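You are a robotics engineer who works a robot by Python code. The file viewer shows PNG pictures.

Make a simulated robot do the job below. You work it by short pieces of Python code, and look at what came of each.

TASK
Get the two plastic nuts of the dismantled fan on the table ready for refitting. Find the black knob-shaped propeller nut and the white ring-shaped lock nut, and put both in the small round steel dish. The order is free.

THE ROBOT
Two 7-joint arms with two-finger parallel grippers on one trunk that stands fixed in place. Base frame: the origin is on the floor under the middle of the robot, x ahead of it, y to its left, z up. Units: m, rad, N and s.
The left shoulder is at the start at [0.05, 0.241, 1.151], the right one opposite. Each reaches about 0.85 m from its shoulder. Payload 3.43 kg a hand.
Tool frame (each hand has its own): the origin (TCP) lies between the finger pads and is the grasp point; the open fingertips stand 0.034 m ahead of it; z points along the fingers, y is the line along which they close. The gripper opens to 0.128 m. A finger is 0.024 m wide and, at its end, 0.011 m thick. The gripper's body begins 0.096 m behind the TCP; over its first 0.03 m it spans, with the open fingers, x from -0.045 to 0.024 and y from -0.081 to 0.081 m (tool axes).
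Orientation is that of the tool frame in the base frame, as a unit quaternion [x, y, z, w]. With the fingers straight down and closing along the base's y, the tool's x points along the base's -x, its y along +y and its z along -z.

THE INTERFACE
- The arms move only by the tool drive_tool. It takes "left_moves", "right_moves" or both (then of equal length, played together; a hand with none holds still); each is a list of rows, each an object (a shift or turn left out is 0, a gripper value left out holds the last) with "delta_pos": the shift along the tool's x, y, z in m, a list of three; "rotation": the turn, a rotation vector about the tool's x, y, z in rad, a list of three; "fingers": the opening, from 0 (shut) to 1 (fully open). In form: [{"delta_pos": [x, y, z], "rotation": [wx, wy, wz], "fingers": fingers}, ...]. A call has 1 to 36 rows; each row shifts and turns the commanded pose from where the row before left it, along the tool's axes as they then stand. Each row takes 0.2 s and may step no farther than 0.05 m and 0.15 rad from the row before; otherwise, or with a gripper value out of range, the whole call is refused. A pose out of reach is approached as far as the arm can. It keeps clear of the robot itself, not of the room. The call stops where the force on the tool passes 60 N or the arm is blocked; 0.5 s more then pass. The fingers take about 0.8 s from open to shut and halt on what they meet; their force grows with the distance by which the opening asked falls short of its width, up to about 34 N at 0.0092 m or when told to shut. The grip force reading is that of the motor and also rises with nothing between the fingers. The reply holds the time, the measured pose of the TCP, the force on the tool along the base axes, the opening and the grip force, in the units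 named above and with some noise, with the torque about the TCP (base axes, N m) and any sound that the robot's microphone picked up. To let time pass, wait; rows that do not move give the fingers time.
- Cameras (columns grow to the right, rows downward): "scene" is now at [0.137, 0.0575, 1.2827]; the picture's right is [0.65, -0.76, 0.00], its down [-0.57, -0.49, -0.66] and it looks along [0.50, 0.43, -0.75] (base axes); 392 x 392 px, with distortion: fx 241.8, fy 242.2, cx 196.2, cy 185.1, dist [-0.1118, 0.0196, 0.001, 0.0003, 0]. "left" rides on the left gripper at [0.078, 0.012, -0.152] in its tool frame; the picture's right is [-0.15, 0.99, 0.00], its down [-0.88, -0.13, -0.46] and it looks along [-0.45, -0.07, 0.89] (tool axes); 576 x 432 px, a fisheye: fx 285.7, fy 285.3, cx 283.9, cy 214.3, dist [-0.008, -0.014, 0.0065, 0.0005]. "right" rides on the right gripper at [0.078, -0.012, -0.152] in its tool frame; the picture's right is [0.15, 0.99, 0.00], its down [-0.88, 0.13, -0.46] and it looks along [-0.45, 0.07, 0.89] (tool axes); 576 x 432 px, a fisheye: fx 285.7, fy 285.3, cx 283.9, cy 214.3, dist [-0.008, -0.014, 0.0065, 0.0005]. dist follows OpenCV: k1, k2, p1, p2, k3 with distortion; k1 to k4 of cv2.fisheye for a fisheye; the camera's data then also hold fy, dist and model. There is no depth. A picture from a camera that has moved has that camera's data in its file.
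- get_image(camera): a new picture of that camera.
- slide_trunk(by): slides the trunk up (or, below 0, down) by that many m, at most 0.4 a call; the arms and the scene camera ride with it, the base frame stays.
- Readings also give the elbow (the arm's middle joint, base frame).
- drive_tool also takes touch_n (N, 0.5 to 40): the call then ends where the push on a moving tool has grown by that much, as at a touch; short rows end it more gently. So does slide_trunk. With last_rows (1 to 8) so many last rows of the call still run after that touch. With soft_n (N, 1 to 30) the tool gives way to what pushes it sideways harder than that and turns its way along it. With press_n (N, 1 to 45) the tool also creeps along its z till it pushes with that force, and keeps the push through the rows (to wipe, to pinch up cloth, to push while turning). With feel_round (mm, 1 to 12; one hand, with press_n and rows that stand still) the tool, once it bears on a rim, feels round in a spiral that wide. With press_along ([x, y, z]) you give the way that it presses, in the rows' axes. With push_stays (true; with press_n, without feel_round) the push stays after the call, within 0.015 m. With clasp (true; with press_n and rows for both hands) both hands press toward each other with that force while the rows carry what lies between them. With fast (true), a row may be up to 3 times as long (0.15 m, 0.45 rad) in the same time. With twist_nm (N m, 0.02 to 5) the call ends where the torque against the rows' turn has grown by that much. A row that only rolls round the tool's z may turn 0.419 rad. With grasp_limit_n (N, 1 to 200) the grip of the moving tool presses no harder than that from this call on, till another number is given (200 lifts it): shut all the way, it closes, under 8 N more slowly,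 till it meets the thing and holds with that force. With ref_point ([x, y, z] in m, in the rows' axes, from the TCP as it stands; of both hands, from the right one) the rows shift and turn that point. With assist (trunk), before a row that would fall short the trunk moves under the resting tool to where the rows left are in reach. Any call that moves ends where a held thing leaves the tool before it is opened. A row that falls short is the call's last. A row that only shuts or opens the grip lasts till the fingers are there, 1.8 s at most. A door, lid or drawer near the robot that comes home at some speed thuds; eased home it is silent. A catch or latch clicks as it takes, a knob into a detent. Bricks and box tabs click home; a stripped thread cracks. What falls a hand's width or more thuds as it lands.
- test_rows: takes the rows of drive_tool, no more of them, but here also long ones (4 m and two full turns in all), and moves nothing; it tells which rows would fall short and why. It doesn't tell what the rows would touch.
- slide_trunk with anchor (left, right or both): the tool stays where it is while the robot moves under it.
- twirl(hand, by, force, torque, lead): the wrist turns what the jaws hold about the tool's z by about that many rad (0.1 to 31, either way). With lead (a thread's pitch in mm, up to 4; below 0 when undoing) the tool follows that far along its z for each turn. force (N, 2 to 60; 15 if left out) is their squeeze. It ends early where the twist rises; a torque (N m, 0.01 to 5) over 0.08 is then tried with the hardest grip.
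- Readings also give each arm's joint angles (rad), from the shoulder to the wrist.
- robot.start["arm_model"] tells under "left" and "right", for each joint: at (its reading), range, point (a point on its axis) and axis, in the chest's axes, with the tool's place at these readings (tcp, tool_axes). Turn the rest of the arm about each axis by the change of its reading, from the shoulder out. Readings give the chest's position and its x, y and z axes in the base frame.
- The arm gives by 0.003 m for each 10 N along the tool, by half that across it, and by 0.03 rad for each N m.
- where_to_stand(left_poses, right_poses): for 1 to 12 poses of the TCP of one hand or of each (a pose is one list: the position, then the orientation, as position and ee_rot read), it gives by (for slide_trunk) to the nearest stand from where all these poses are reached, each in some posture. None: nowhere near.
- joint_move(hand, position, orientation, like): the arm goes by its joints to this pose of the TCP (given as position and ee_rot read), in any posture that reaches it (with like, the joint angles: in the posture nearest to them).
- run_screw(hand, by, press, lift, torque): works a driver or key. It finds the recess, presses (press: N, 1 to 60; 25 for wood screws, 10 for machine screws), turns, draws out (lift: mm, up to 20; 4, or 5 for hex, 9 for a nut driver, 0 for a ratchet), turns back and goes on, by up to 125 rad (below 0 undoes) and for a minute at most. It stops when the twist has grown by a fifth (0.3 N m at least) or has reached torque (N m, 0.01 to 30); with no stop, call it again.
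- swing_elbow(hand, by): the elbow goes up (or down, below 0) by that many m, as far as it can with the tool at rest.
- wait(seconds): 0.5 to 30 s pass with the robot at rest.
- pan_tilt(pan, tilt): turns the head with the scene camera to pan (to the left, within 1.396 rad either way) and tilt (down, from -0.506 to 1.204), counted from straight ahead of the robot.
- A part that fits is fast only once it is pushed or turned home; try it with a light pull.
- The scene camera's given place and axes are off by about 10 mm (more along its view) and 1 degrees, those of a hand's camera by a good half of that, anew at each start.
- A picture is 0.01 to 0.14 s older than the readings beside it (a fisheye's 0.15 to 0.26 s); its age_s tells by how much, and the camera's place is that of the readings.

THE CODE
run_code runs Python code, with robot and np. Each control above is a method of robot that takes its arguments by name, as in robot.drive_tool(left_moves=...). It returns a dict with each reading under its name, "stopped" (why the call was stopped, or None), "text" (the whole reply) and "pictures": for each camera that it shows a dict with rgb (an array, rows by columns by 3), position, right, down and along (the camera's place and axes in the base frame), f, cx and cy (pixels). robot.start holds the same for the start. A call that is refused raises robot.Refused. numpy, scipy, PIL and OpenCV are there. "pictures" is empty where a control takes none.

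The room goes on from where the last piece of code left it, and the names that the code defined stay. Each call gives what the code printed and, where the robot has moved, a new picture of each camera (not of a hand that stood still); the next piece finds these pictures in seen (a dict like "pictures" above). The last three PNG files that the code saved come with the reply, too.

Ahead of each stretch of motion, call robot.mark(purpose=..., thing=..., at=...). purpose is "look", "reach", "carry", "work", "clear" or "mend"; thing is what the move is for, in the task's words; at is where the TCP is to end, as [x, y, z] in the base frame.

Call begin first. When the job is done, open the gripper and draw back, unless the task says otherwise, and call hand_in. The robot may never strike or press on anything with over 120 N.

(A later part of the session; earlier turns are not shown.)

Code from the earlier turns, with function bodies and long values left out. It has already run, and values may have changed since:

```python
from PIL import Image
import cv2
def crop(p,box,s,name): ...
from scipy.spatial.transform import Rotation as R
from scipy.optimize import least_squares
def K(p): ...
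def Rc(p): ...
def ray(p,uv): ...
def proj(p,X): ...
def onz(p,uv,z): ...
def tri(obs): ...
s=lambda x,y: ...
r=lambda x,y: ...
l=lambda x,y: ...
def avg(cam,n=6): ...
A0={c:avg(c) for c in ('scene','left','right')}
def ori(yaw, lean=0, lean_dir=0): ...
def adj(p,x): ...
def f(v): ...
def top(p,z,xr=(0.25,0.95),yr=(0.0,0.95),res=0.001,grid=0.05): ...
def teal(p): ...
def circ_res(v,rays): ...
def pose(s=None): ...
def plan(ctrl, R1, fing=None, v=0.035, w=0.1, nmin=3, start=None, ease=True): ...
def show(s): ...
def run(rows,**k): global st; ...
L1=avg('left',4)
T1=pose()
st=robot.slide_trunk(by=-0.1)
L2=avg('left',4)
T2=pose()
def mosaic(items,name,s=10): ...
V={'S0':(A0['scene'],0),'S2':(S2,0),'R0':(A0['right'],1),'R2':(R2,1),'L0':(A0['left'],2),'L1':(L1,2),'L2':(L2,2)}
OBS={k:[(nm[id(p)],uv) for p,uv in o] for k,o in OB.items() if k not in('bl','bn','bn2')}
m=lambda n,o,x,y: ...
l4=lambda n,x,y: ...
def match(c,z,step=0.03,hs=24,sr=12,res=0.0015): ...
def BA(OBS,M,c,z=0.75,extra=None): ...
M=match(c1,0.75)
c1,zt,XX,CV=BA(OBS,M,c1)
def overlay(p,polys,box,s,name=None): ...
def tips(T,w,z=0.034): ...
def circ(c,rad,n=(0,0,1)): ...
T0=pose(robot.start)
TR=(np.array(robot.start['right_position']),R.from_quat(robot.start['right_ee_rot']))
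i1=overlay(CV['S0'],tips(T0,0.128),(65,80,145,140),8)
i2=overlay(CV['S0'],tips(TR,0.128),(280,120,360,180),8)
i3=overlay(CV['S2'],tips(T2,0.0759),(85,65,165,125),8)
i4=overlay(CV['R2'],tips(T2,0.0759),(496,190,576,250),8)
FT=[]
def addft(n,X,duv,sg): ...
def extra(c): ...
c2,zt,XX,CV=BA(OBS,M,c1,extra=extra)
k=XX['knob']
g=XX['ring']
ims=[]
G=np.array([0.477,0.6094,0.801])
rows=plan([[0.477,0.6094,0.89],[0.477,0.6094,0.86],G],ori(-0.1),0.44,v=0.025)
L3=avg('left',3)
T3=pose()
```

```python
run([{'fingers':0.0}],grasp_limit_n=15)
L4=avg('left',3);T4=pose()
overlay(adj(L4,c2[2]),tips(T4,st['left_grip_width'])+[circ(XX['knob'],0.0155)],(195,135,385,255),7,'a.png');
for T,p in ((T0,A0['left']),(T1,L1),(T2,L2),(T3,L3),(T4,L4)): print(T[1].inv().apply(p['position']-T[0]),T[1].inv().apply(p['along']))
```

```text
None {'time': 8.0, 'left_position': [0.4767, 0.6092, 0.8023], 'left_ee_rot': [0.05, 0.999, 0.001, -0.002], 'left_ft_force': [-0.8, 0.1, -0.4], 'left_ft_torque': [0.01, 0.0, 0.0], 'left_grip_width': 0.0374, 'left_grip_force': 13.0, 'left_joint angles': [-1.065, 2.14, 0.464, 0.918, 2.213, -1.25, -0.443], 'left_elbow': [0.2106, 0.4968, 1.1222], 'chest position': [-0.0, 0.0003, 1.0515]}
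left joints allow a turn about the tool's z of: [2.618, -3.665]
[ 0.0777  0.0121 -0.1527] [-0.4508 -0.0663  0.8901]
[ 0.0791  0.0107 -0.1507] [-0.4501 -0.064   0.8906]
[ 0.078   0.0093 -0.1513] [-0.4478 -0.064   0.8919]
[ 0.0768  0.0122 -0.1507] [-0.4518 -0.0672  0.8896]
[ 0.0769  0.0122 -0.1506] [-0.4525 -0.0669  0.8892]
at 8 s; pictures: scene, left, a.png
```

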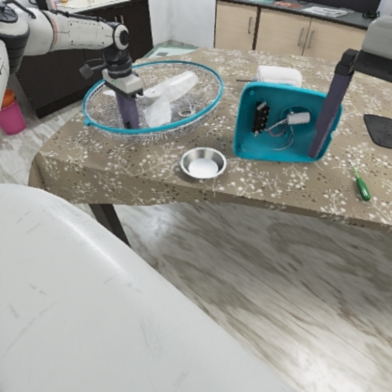

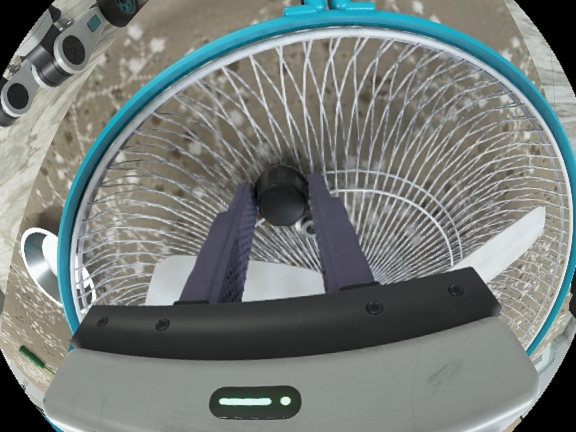

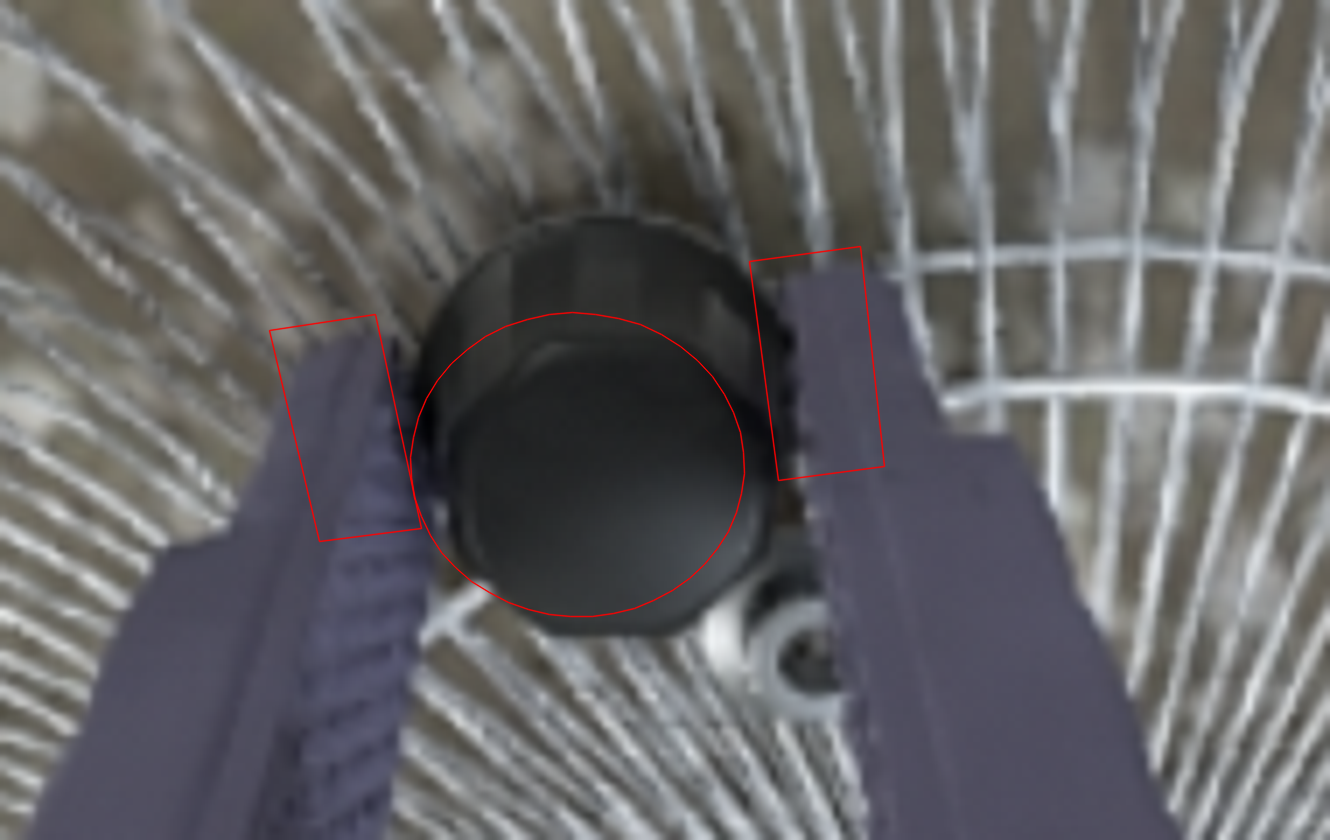

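```python
D=np.array([0.5005,0.3405,0.751])
E=np.array([0.517,0.339,0.822])
rows=plan([[0.474,0.612,0.95],[0.475,0.55,0.975],[0.50,0.37,0.975],[0.515,0.335,0.95],E],ori(-0.1),None,v=0.04)
print(plan.pts);print(robot.test_rows(left_moves=rows)['text'])
robot.mark(purpose='carry',thing='black knob-shaped propeller nut',at=[0.519,0.339,0.796])
run(rows)
L5=avg('left',3);T5=pose();S5=avg('scene',3)
overlay(adj(L5,c2[2]),[circ(D,0.039),circ(D+[0,0,0.021],0.06)],(160,70,400,250),5,'a.png');
overlay(adj(S5,c2[0]),[circ(D,0.039),circ(D+[0,0,0.021],0.06)],(150,60,280,190),7,'b.png');
```

```text
[[0.4765 0.6093 0.8126]
 [0.4762 0.6087 0.8292]
 [0.476  0.6064 0.8513]
 [0.4759 0.6001 0.8773]
 [0.4765 0.5865 0.9047]
 [0.4784 0.5631 0.9286]
 [0.4816 0.5317 0.9452]
 [0.486  0.4962 0.9544]
 [0.4911 0.4592 0.957 ]
 [0.4969 0.4228 0.9533]
 [0.503  0.3894 0.9423]
 [0.5086 0.3629 0.9228]
 [0.5128 0.3473 0.8969]
 [0.5151 0.3409 0.871 ]
 [0.5163 0.339  0.8489]
 [0.5168 0.3388 0.8323]
 [0.517  0.339  0.822 ]]
every row is in reach
None {'time': 11.9, 'left_position': [0.5159, 0.3401, 0.8201], 'left_ee_rot': [0.049, 0.999, 0.0, 0.001], 'left_ft_force': [-0.3, 0.0, 0.0], 'left_ft_torque': [0.05, 0.0, -0.04], 'left_grip_width': 0.0374, 'left_grip_force': 12.3, 'left_joint angles': [-0.969, 2.417, 0.611, 1.489, 2.101, -1.134, 0.326], 'left_elbow': [0.2555, 0.4377, 1.1729], 'chest position': [-0.0, 0.0003, 1.0514]}
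left joints allow a turn about the tool's z of: [3.316, -2.793]
at 12 s; pictures: scene, left, a.png, b.png
```

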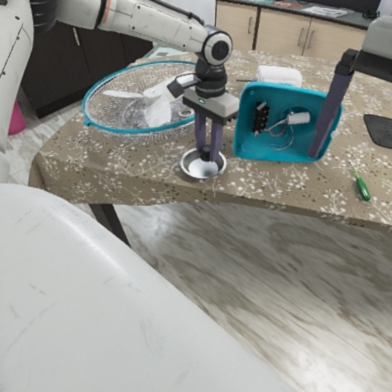

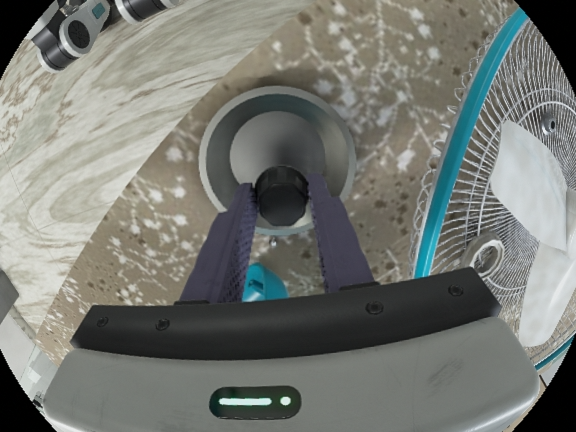

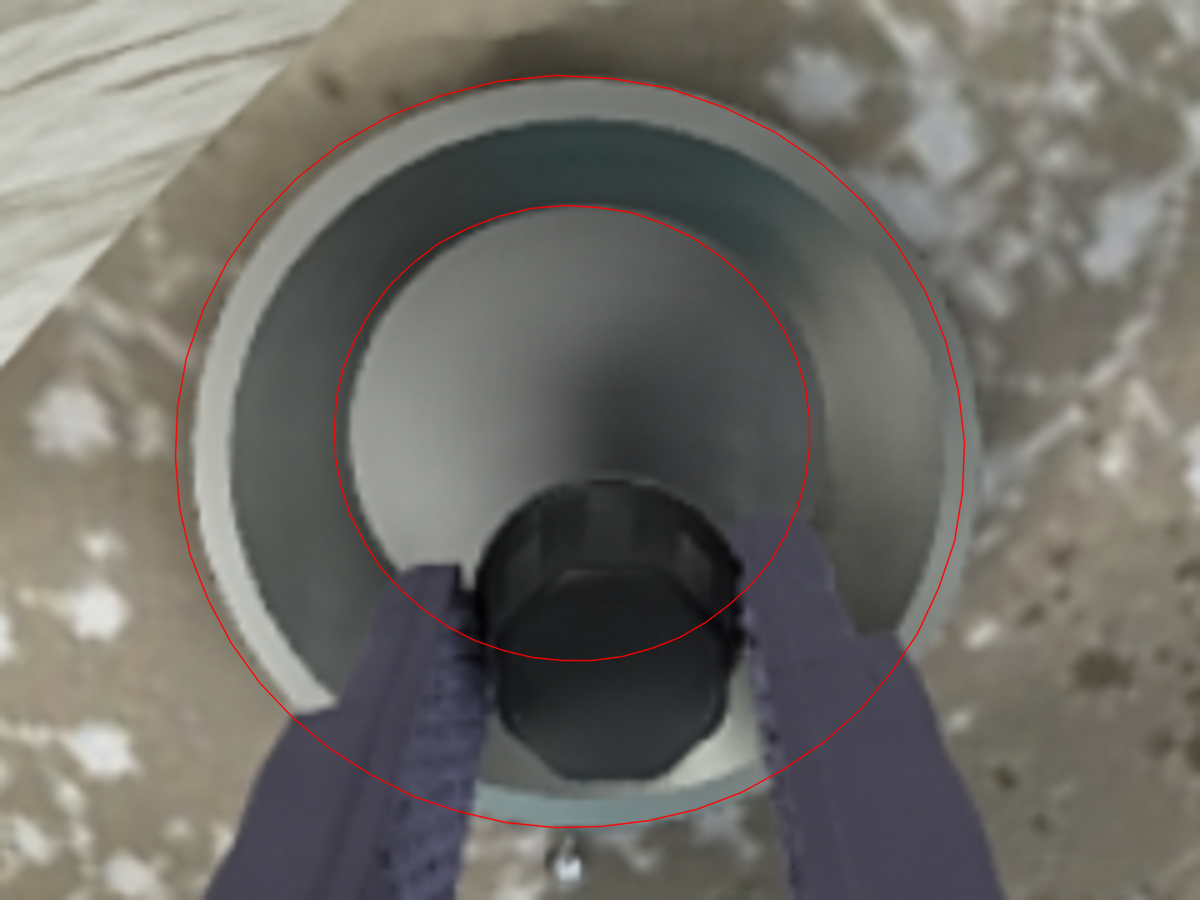

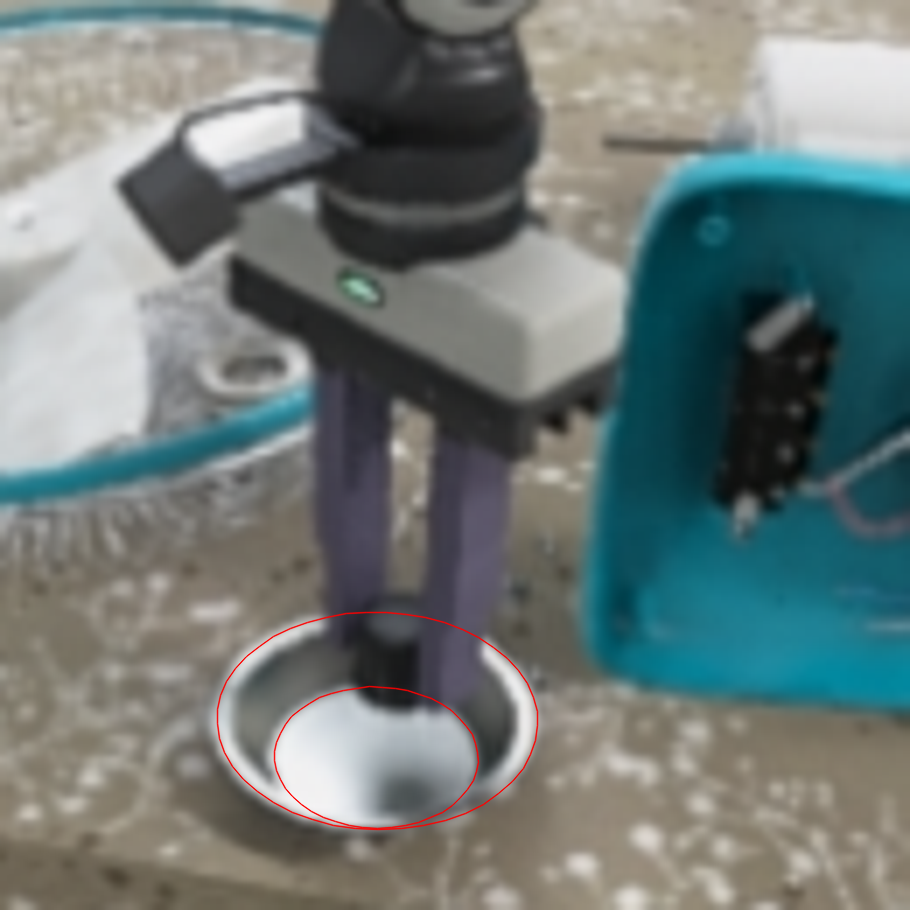

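```python
R5=avg('right',3)
body=[T5[0]+T5[1].apply([[-.045,-.081,z],[.024,-.081,z],[.024,.081,z],[-.045,.081,z]]) for z in (-.096,-.126)]
i1=overlay(CV['S2'],[],(200,60,290,180),8);i2=overlay(adj(S5,c2[0]),body,(200,60,290,180),8)
Image.fromarray(np.hstack([i1,i2])).save('a.png')
overlay(adj(R5,c2[1]),body,(290,120,576,330),4,'b.png')
crop(L5,(220,100,576,320),4,'c.png')
print(tri([(CV['S0'],(984/4-.5,510/4-.5)),(CV['S2'],(150+713/7-.5,60+230/7-.5))]))
```

```text
(array([0.6283, 0.3019, 0.9297]), [array([0., 0.]), array([-0., -0.])])
at 12 s; pictures: a.png, b.png, c.png
```

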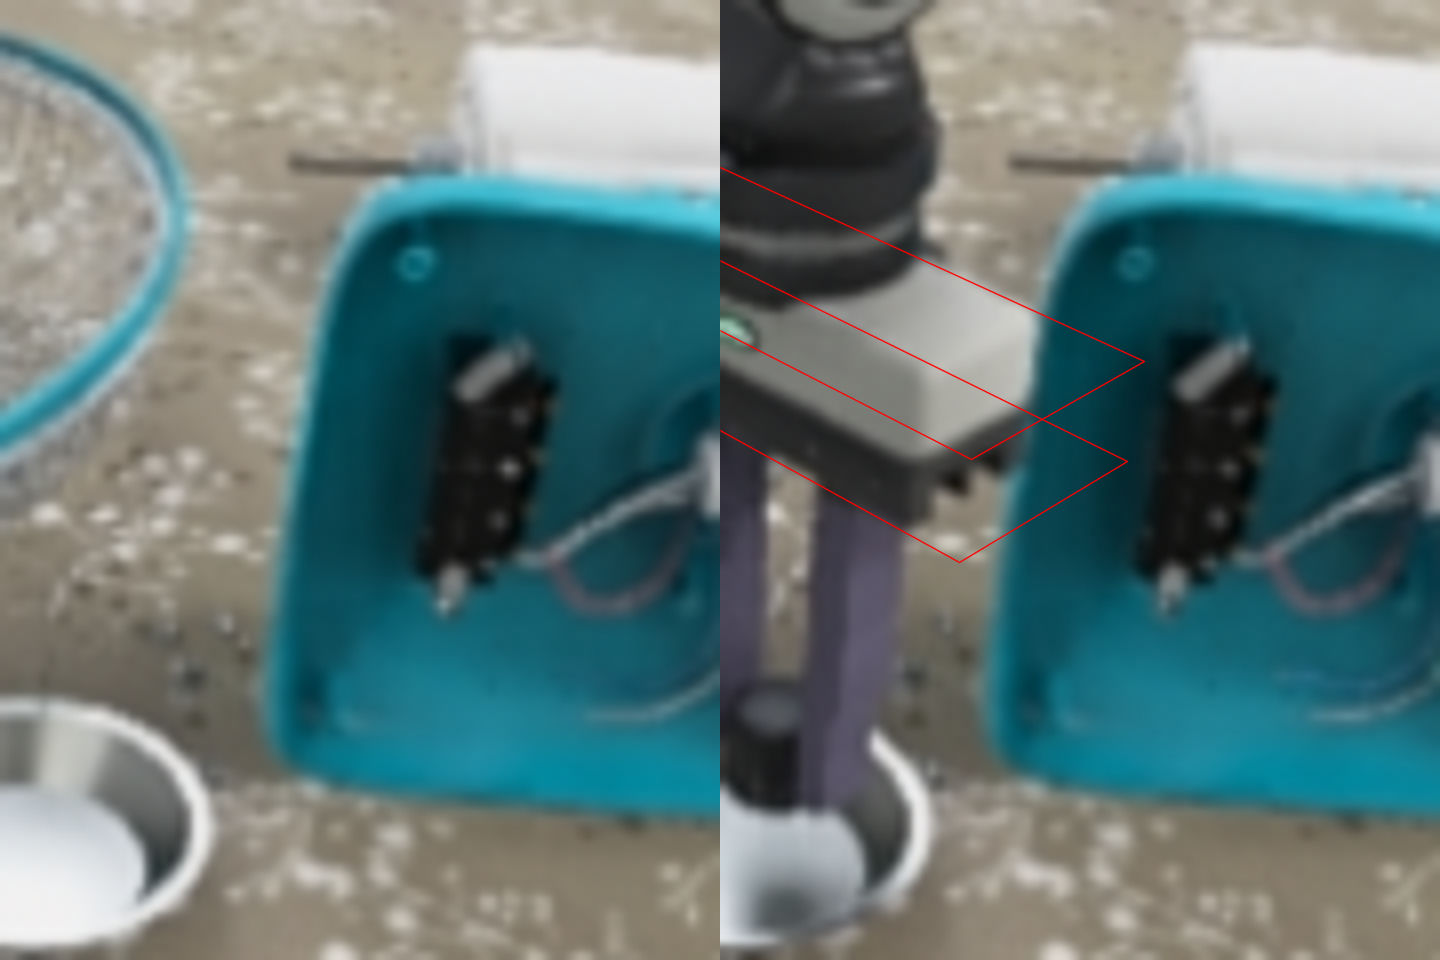

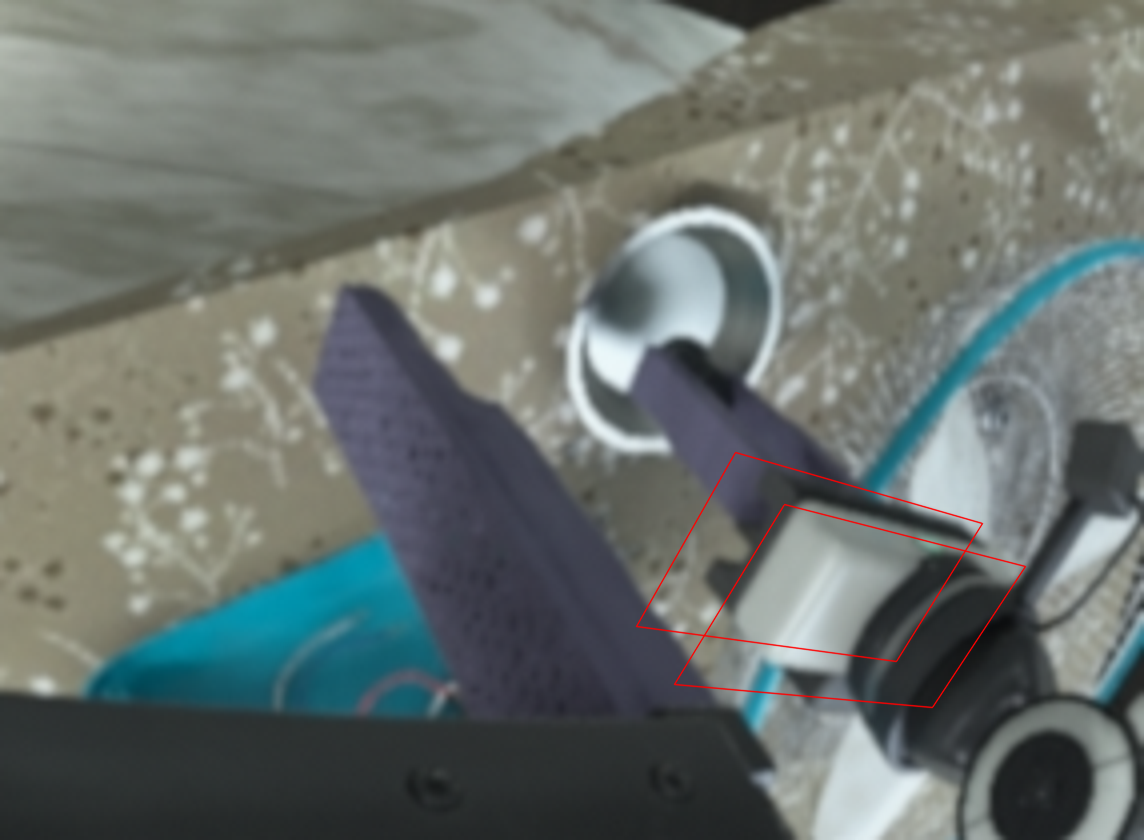

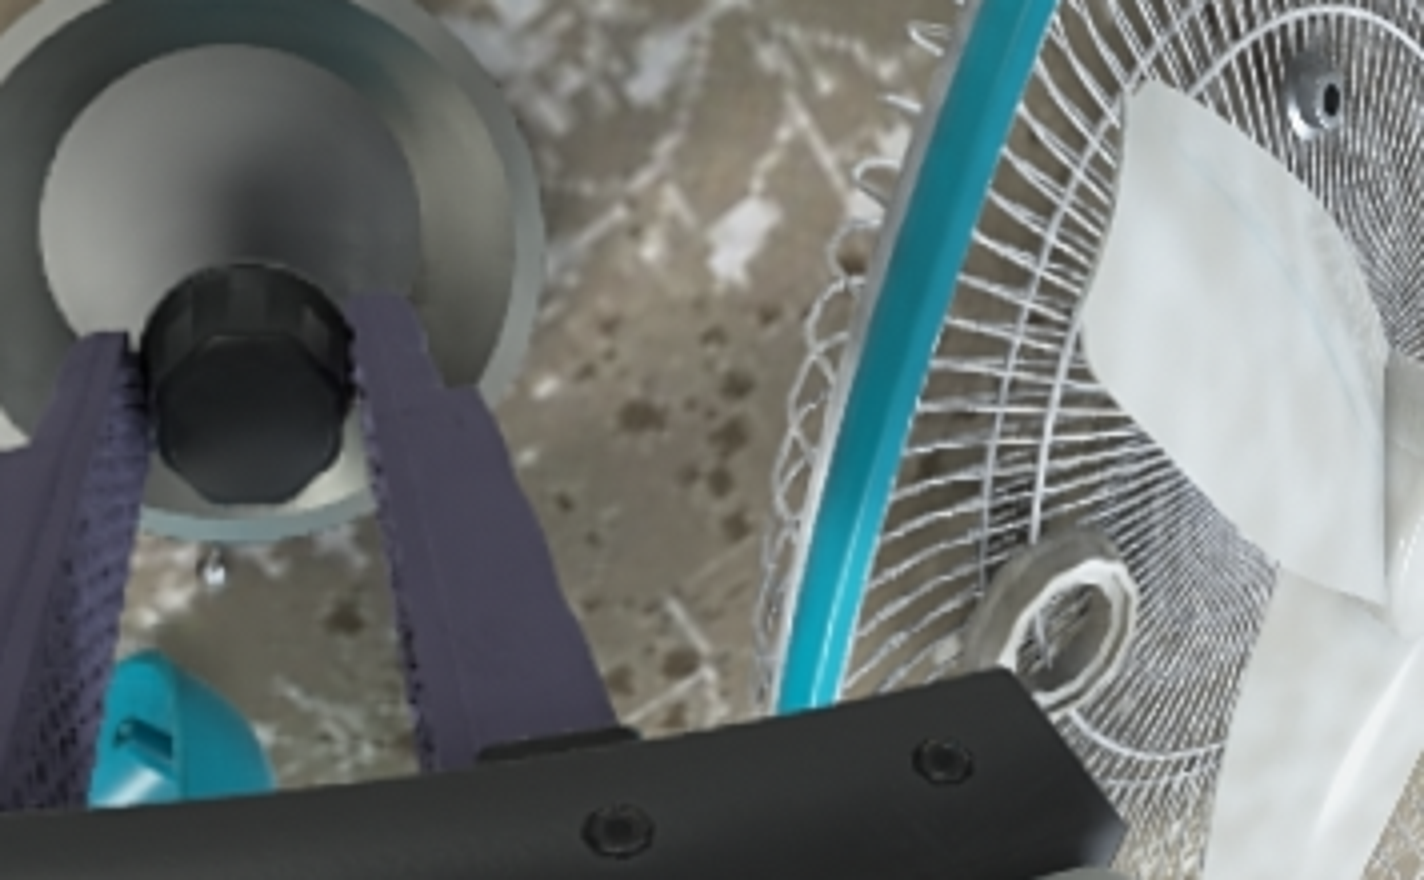

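```python
rows=plan([[0.5185,0.3392,0.81],[0.5185,0.3392,0.790]],ori(-0.1),None,nmin=10,ease=False)
run(rows,touch_n=2.0)
L6=avg('left',3);T6=pose()
overlay(adj(L6,c2[2]),[circ(D,0.039),circ(D+[0,0,0.021],0.06)],(160,70,400,280),5,'a.png');
```

```text
stopped in row 10 (left hand): the force on the tool changed by as much as was asked; the commanded pose now lies on the row's line, as far along as the tool got {'time': 14.4, 'left_position': [0.5183, 0.3389, 0.7953], 'left_ee_rot': [0.05, 0.999, 0.002, 0.001], 'left_ft_force': [-0.1, 0.3, -1.0], 'left_ft_torque': [-0.02, -0.01, -0.02], 'left_grip_width': 0.037, 'left_grip_force': 13.1, 'left_joint angles': [-1.026, 2.429, 0.609, 1.478, 2.086, -1.08, 0.333], 'left_elbow': [0.2669, 0.4365, 1.1616], 'chest position': [-0.0001, 0.0002, 1.0514]}
left joints allow a turn about the tool's z of: [3.316, -2.793]
stopped in row 10 (left hand): the force on the tool changed by as much as was asked; the commanded pose now lies on the row's line, as far along as the tool got
at 15 s; pictures: scene, left, a.png
```

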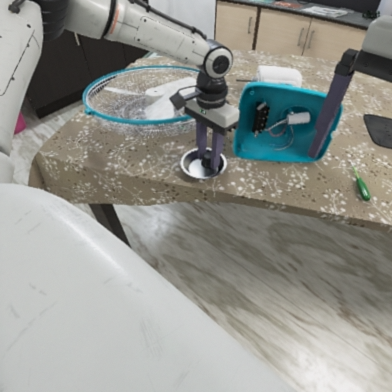

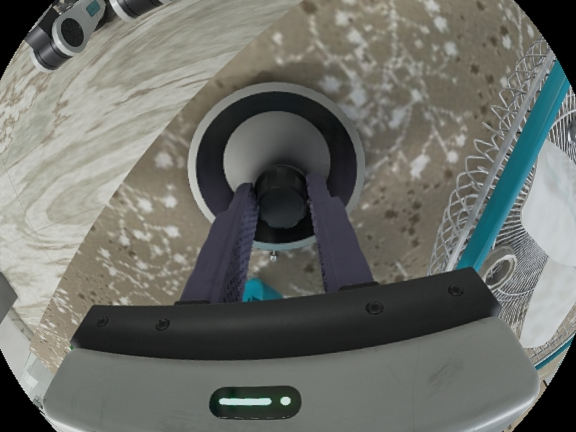

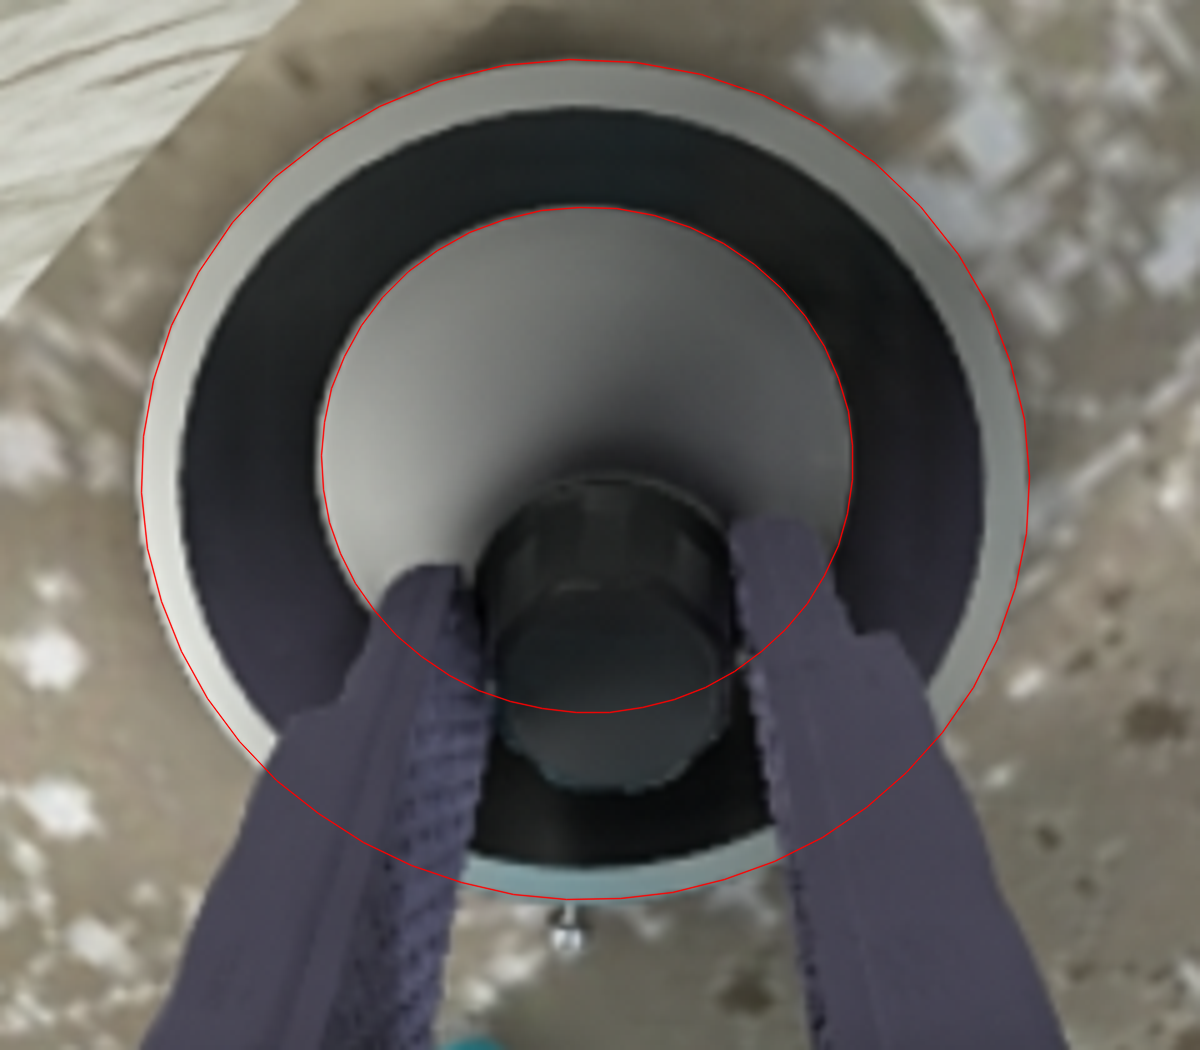

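```python
S6=avg('scene',3);R6=avg('right',3)
i1=overlay(adj(S5,c2[0]),[],(70,40,250,150),7);i2=overlay(adj(S6,c2[0]),[],(70,40,250,150),7)
Image.fromarray(np.vstack([i1,i2])).save('a.png')
i1=overlay(adj(R5,c2[1]),[],(420,150,576,360),5);i2=overlay(adj(R6,c2[1]),[],(420,150,576,360),5)
Image.fromarray(np.hstack([i1,i2])).save('b.png')
crop(L6,(400,40,576,350),4,'c.png')
```

```text
at 15 s; pictures: a.png, b.png, c.png
```

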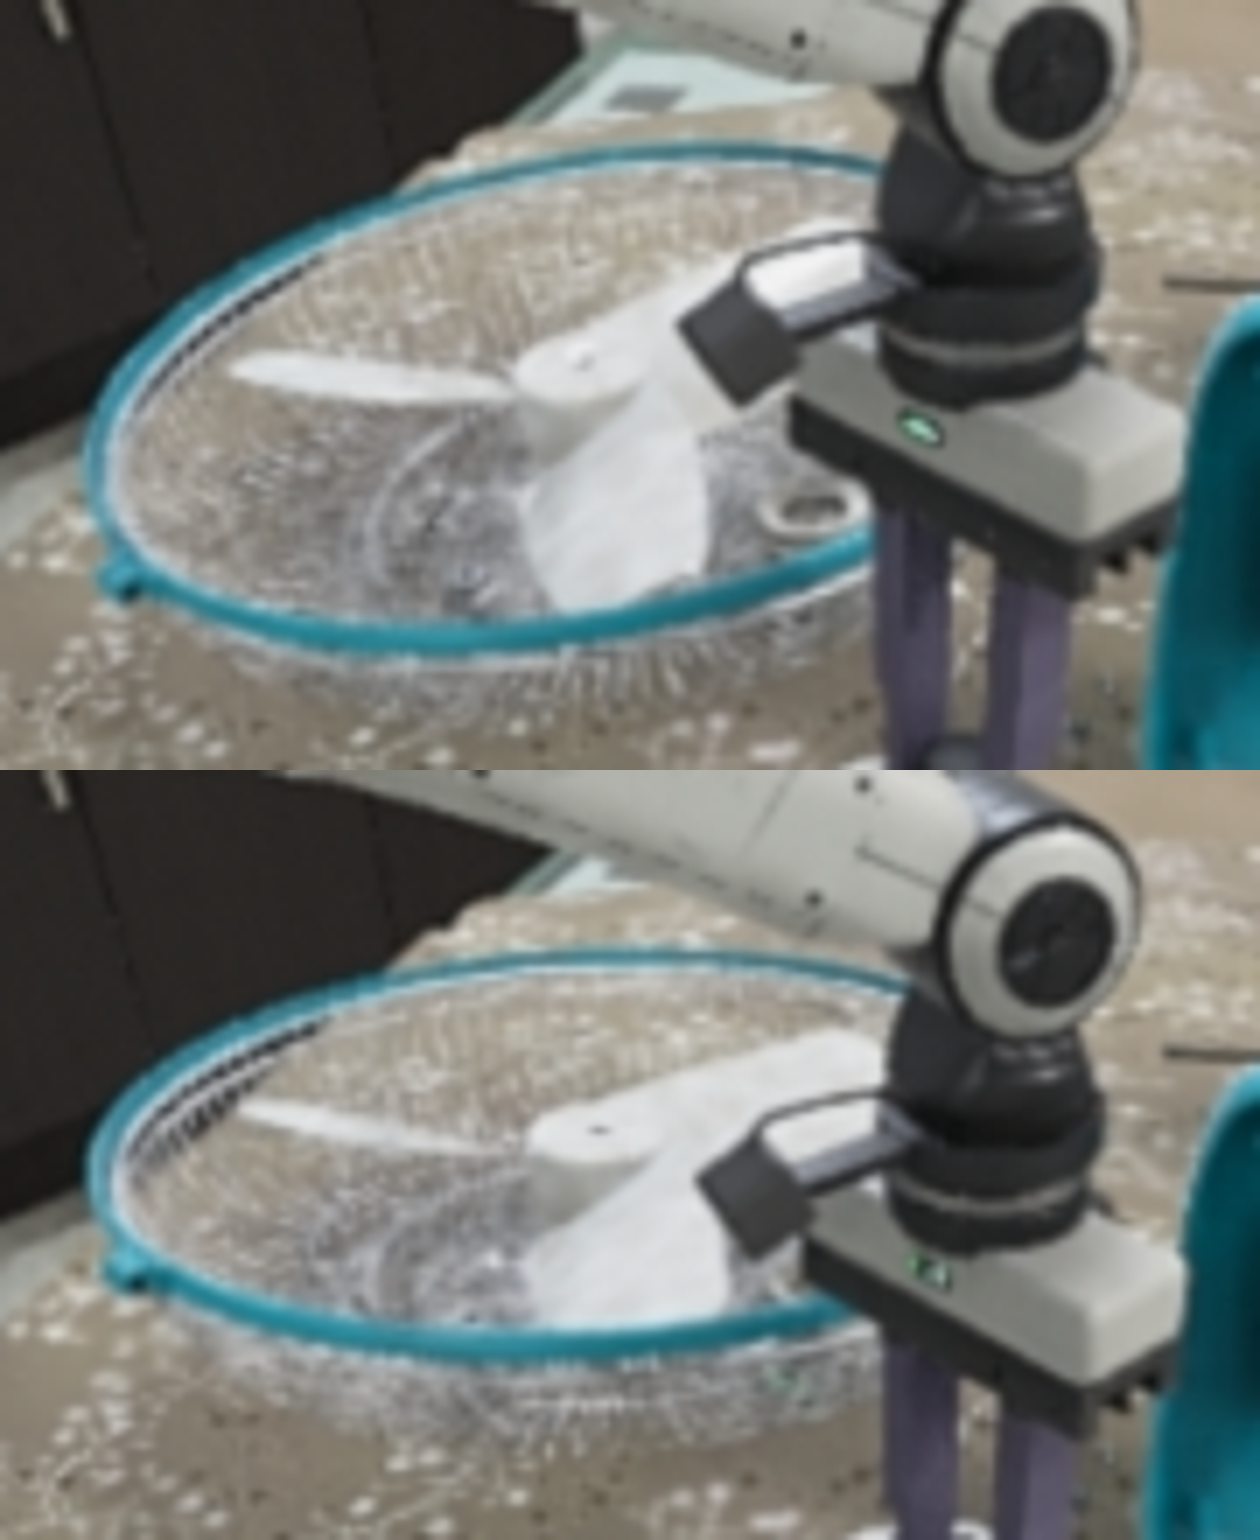

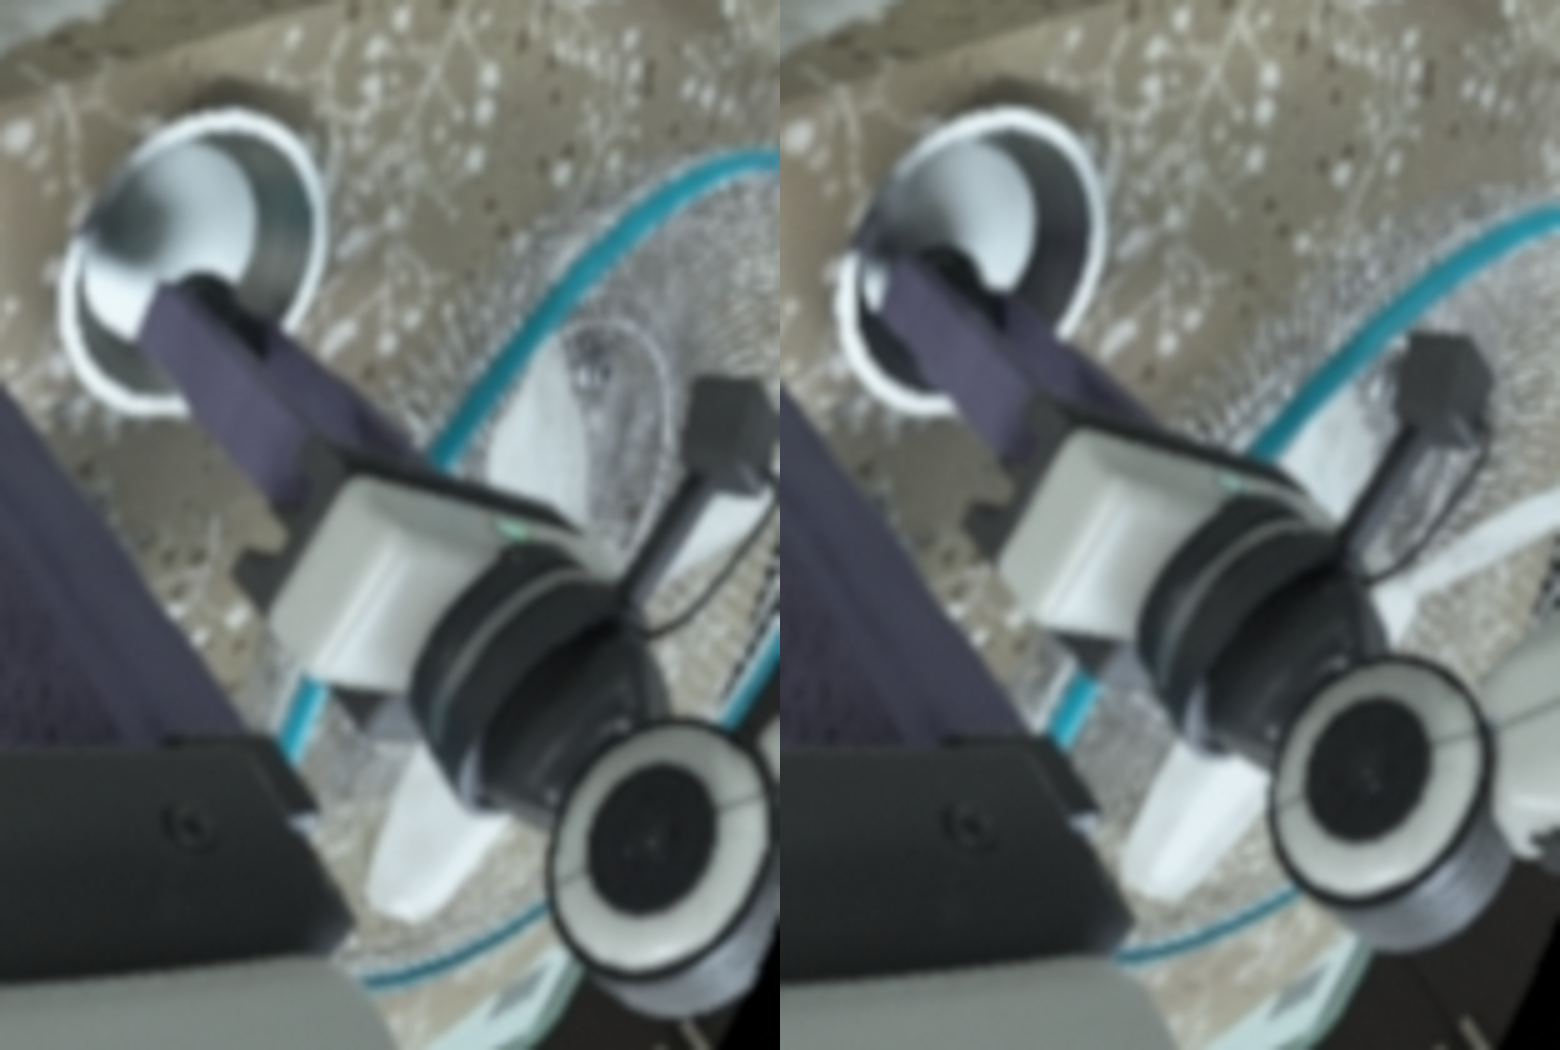

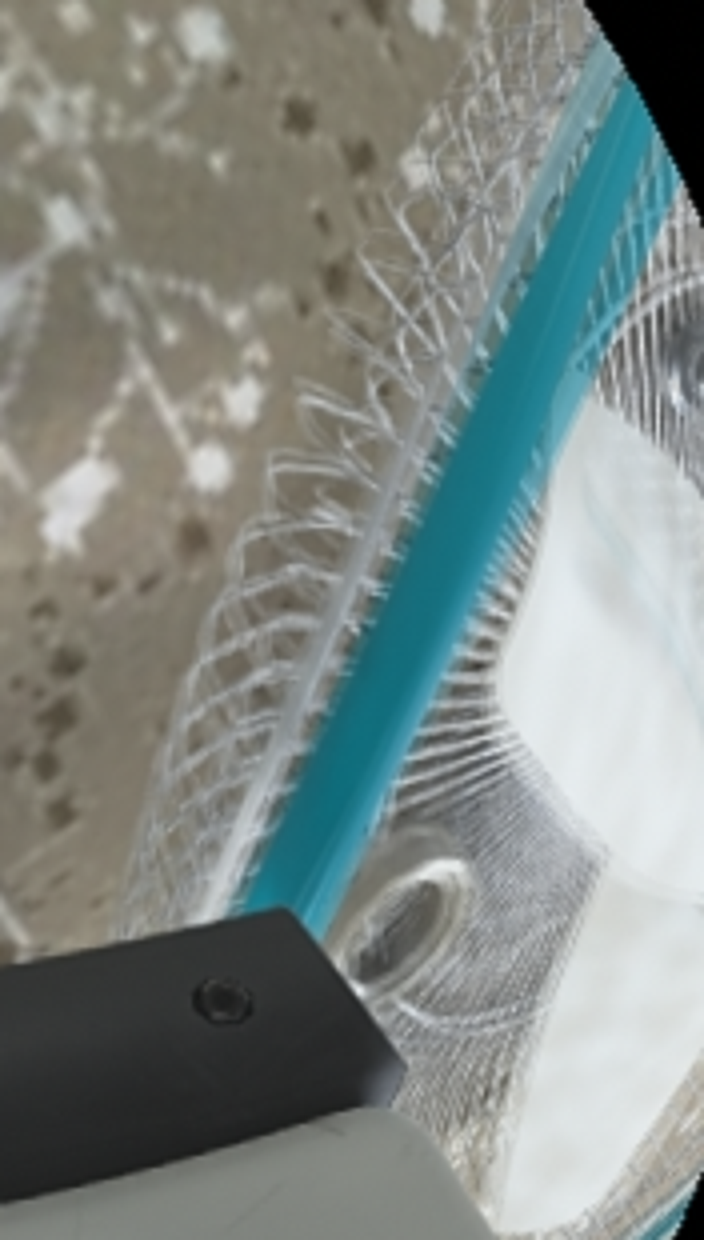

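```python
def rays_of(p,mask):
    vv,uu=np.nonzero(mask);a=np.c_[uu,vv].astype(float).reshape(-1,1,2)
    n=(cv2.fisheye.undistortPoints if p['model']=='fisheye' else cv2.undistortPoints)(a,K(p),np.array(p['dist'])).reshape(-1,2)
    d=np.c_[n,np.ones(len(n))]@Rc(p).T;d/=np.linalg.norm(d,axis=1)[:,None]
    return np.c_[np.tile(p['position'],(len(d),1)),d]
def cdist(v,ry):
    n=np.array([v[3],v[4],1.]);n/=np.linalg.norm(n);a=np.cross(n,[1,0,0]);a/=np.linalg.norm(a);b=np.cross(n,a);t=np.linspace(0,2*np.pi,720)[:,None]
    C=v[:3]+v[5]*(np.cos(t)*a+np.sin(t)*b)
    d2=((C**2).sum(1)[None]-2*ry[:,:3]@C.T+(ry[:,:3]**2).sum(1)[:,None])-(ry[:,3:]@C.T-(ry[:,3:]*ry[:,:3]).sum(1)[:,None])**2
    return np.sqrt(np.maximum(d2.min(1),0)+1e-6)
def fitrim(ps,v0,fixr=None):
    ry=np.vstack([(lambda q:q[::max(1,len(q)//1500)])(rays_of(p,teal(p))) for p in ps]);v=np.array(v0,float)
    for th in (0.045,0.015):
        q=ry[cdist(v,ry)<th]
        v=least_squares(lambda v:np.r_[cdist(v,q),(v[5]-fixr)*100 if fixr else 0],v,loss='soft_l1',f_scale=0.008,x_scale=0.01).x
    return v
rim0=fitrim([CV[n] for n in CV],[0.595,0.638,0.845,-0.06,0.02,0.22]);print('start',rim0)
print('S5',fitrim([adj(S5,c2[0]),adj(R5,c2[1]),adj(L5,c2[2])],rim0,rim0[5]))
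def snap():
    return [adj(robot.get_image(camera=c)['pictures'][c],c2[i]) for i,c in enumerate(('scene','right','left'))]
sn=[]
for i in range(4):
    sn.append(snap());st=robot.wait(seconds=0.7);print(st['time'],st['left_ft_force'])
sn.append(snap())
for ps in sn: print(fitrim(ps,rim0+[0.005,0,0,0.06,0,0],rim0[5]))
```

```text
start [ 0.5973  0.6395  0.8442 -0.066   0.0311  0.2226]
S5 [ 0.5996  0.6422  0.8437 -0.0697  0.0298  0.2226]
15.6 [0.6, -0.3, -0.3]
16.3 [0.4, -0.3, -0.1]
17.0 [0.3, 0.0, -0.6]
17.7 [-0.1, -0.6, -0.6]
[0.6058 0.6354 0.8486 0.0634 0.0406 0.2226]
[0.606  0.6313 0.8492 0.0723 0.0331 0.2226]
[0.6055 0.6304 0.8497 0.0742 0.0332 0.2226]
[0.6067 0.6322 0.8487 0.0718 0.0304 0.2226]
[0.6061 0.632  0.8489 0.0728 0.0308 0.2226]
at 18 s; pictures: scene
```

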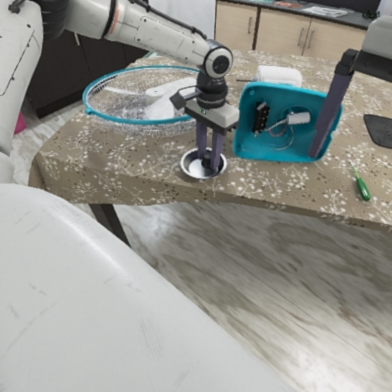

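```python
L7=avg('left',3);T7=pose()
ims=[]
for p in (adj(L5,c2[2]),adj(L7,c2[2])):
    u,v=np.round(proj(p,g)[0]).astype(int);print(u-35,v-35)
    ims.append(overlay(p,[],(u-35,v-35,u+35,v+35),10))
Image.fromarray(np.hstack(ims)).save('a.png')
# blade edge (before the rocking): intersect rays of L5 with the edge's outline in L1
def edge3d(pa,ptsa,pb,ptsb,zr=(0.76,0.88)):
    ptsb=np.array(ptsb,float);t=np.linspace(0,len(ptsb)-1,400);B=np.c_[np.interp(t,range(len(ptsb)),ptsb[:,0]),np.interp(t,range(len(ptsb)),ptsb[:,1])]
    out=[]
    for uv in ptsa:
        X=np.array([onz(pa,uv,z) for z in np.arange(*zr,0.0005)]);d=np.linalg.norm(proj(pb,X)[:,None]-B,axis=2).min(1);out.append([*X[d.argmin()],d.min()])
    return np.array(out)
e5=[(220+x/4-.5,100+y/4-.5) for x,y in [(1082,325),(1092,360),(1150,415),(1215,505),(1275,563),(1330,582)]]
e1=[l4('L1',x,y)[1] for x,y in [(453,460),(468,480),(550,499),(640,518),(740,533),(820,536),(870,534)]]
BE=edge3d(adj(L5,c2[2]),e5,CV['L1'],e1);print(BE)
print(tri([(adj(L5,c2[2]),(220+1072/4-.5,100+640/4-.5)),(CV['L1'],OBS['ring'][0][1]),(CV['L0'],OBS['ring'][5][1])]))
```

```text
449 223
465 234
[[0.527  0.4903 0.822  0.1291]
 [0.5332 0.4917 0.824  0.0612]
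 [0.5474 0.5079 0.825  0.008 ]
 [0.5786 0.5385 0.82   0.1376]
 [0.6058 0.5713 0.817  0.0698]
 [0.6153 0.5929 0.822  0.0667]]
(array([0.6339, 0.5278, 0.7866]), [array([-0.6, -1.4]), array([-0.5,  0.2]), array([0.6, 0.6])])
at 18 s; pictures: a.png
```

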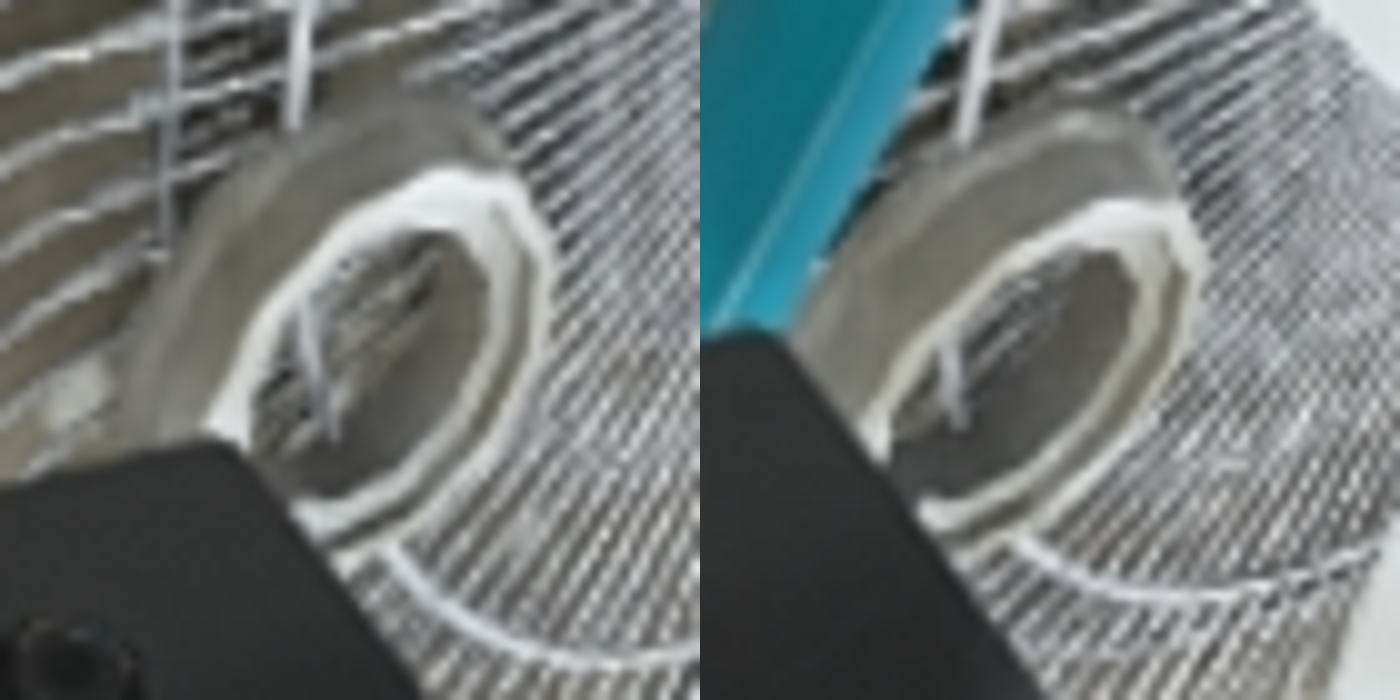

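```python
H=np.array([0.598,0.52,0.915])
rows=plan([[0.518,0.339,0.90],[0.505,0.34,0.97],[0.54,0.45,0.985],[0.585,0.52,0.96],H],ori(-0.4,0.28,0.1),None,v=0.04)
n=len(rows)
for i,(row,p) in enumerate(zip(rows,plan.pts)): row['fingers']=float(0.37+0.15*np.clip((i-2)/(n-6),0,1))
rows=[{'fingers':0.37}]+rows
print(plan.pts);t=robot.test_rows(left_moves=rows)['text'];print(t)
if 'every row' in t:
    robot.mark(purpose='clear',thing='black knob-shaped propeller nut',at=[0.518,0.339,0.795])
    run(rows[:1])
    robot.mark(purpose='reach',thing='white ring-shaped lock nut',at=H.tolist())
    run(rows[1:])
    L8=avg('left',3);T8=pose();S8=avg('scene',3);R8=avg('right',3)
    crop(L8,(170,70,410,250),6,'a.png');crop(S8,(70,40,250,190),7,'b.png');crop(R8,(420,150,576,360),5,'c.png')
```

```text
[[0.5183 0.3389 0.8075]
 [0.5179 0.3393 0.8284]
 [0.5172 0.3411 0.8563]
 [0.5171 0.3472 0.889 ]
 [0.5198 0.3629 0.9221]
 [0.5278 0.3908 0.9472]
 [0.5404 0.4249 0.9595]
 [0.5554 0.4584 0.9609]
 [0.5706 0.4872 0.9542]
 [0.5842 0.5079 0.9415]
 [0.5938 0.5182 0.9261]
 [0.598  0.52   0.915 ]]
every row is in reach
None {'time': 18.5, 'left_position': [0.5184, 0.3389, 0.7955], 'left_ee_rot': [0.05, 0.999, 0.001, 0.001], 'left_ft_force': [0.3, 0.0, 0.1], 'left_ft_torque': [0.01, 0.0, 0.04], 'left_grip_width': 0.0468, 'left_grip_force': 0.0, 'left_joint angles': [-1.026, 2.429, 0.609, 1.478, 2.086, -1.08, 0.333], 'left_elbow': [0.2657, 0.4336, 1.1626], 'chest position': [-0.0, 0.0003, 1.0514]}
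left joints allow a turn about the tool's z of: [3.316, -2.793]
None {'time': 21.4, 'left_position': [0.597, 0.5171, 0.9114], 'left_ee_rot': [0.201, 0.97, 0.041, 0.132], 'left_ft_force': [-0.6, -0.2, -0.5], 'left_ft_torque': [0.01, 0.02, -0.05], 'left_grip_width': 0.0672, 'left_grip_force': 0.1, 'left_joint angles': [-0.99, 2.281, 0.716, 0.958, 2.091, -1.206, -0.492], 'left_elbow': [0.2367, 0.467, 1.1536], 'chest position': [-0.0, 0.0002, 1.0514]}
left joints allow a turn about the tool's z of: [2.443, -3.665]
at 21 s; pictures: scene, left, a.png, b.png, c.png
```

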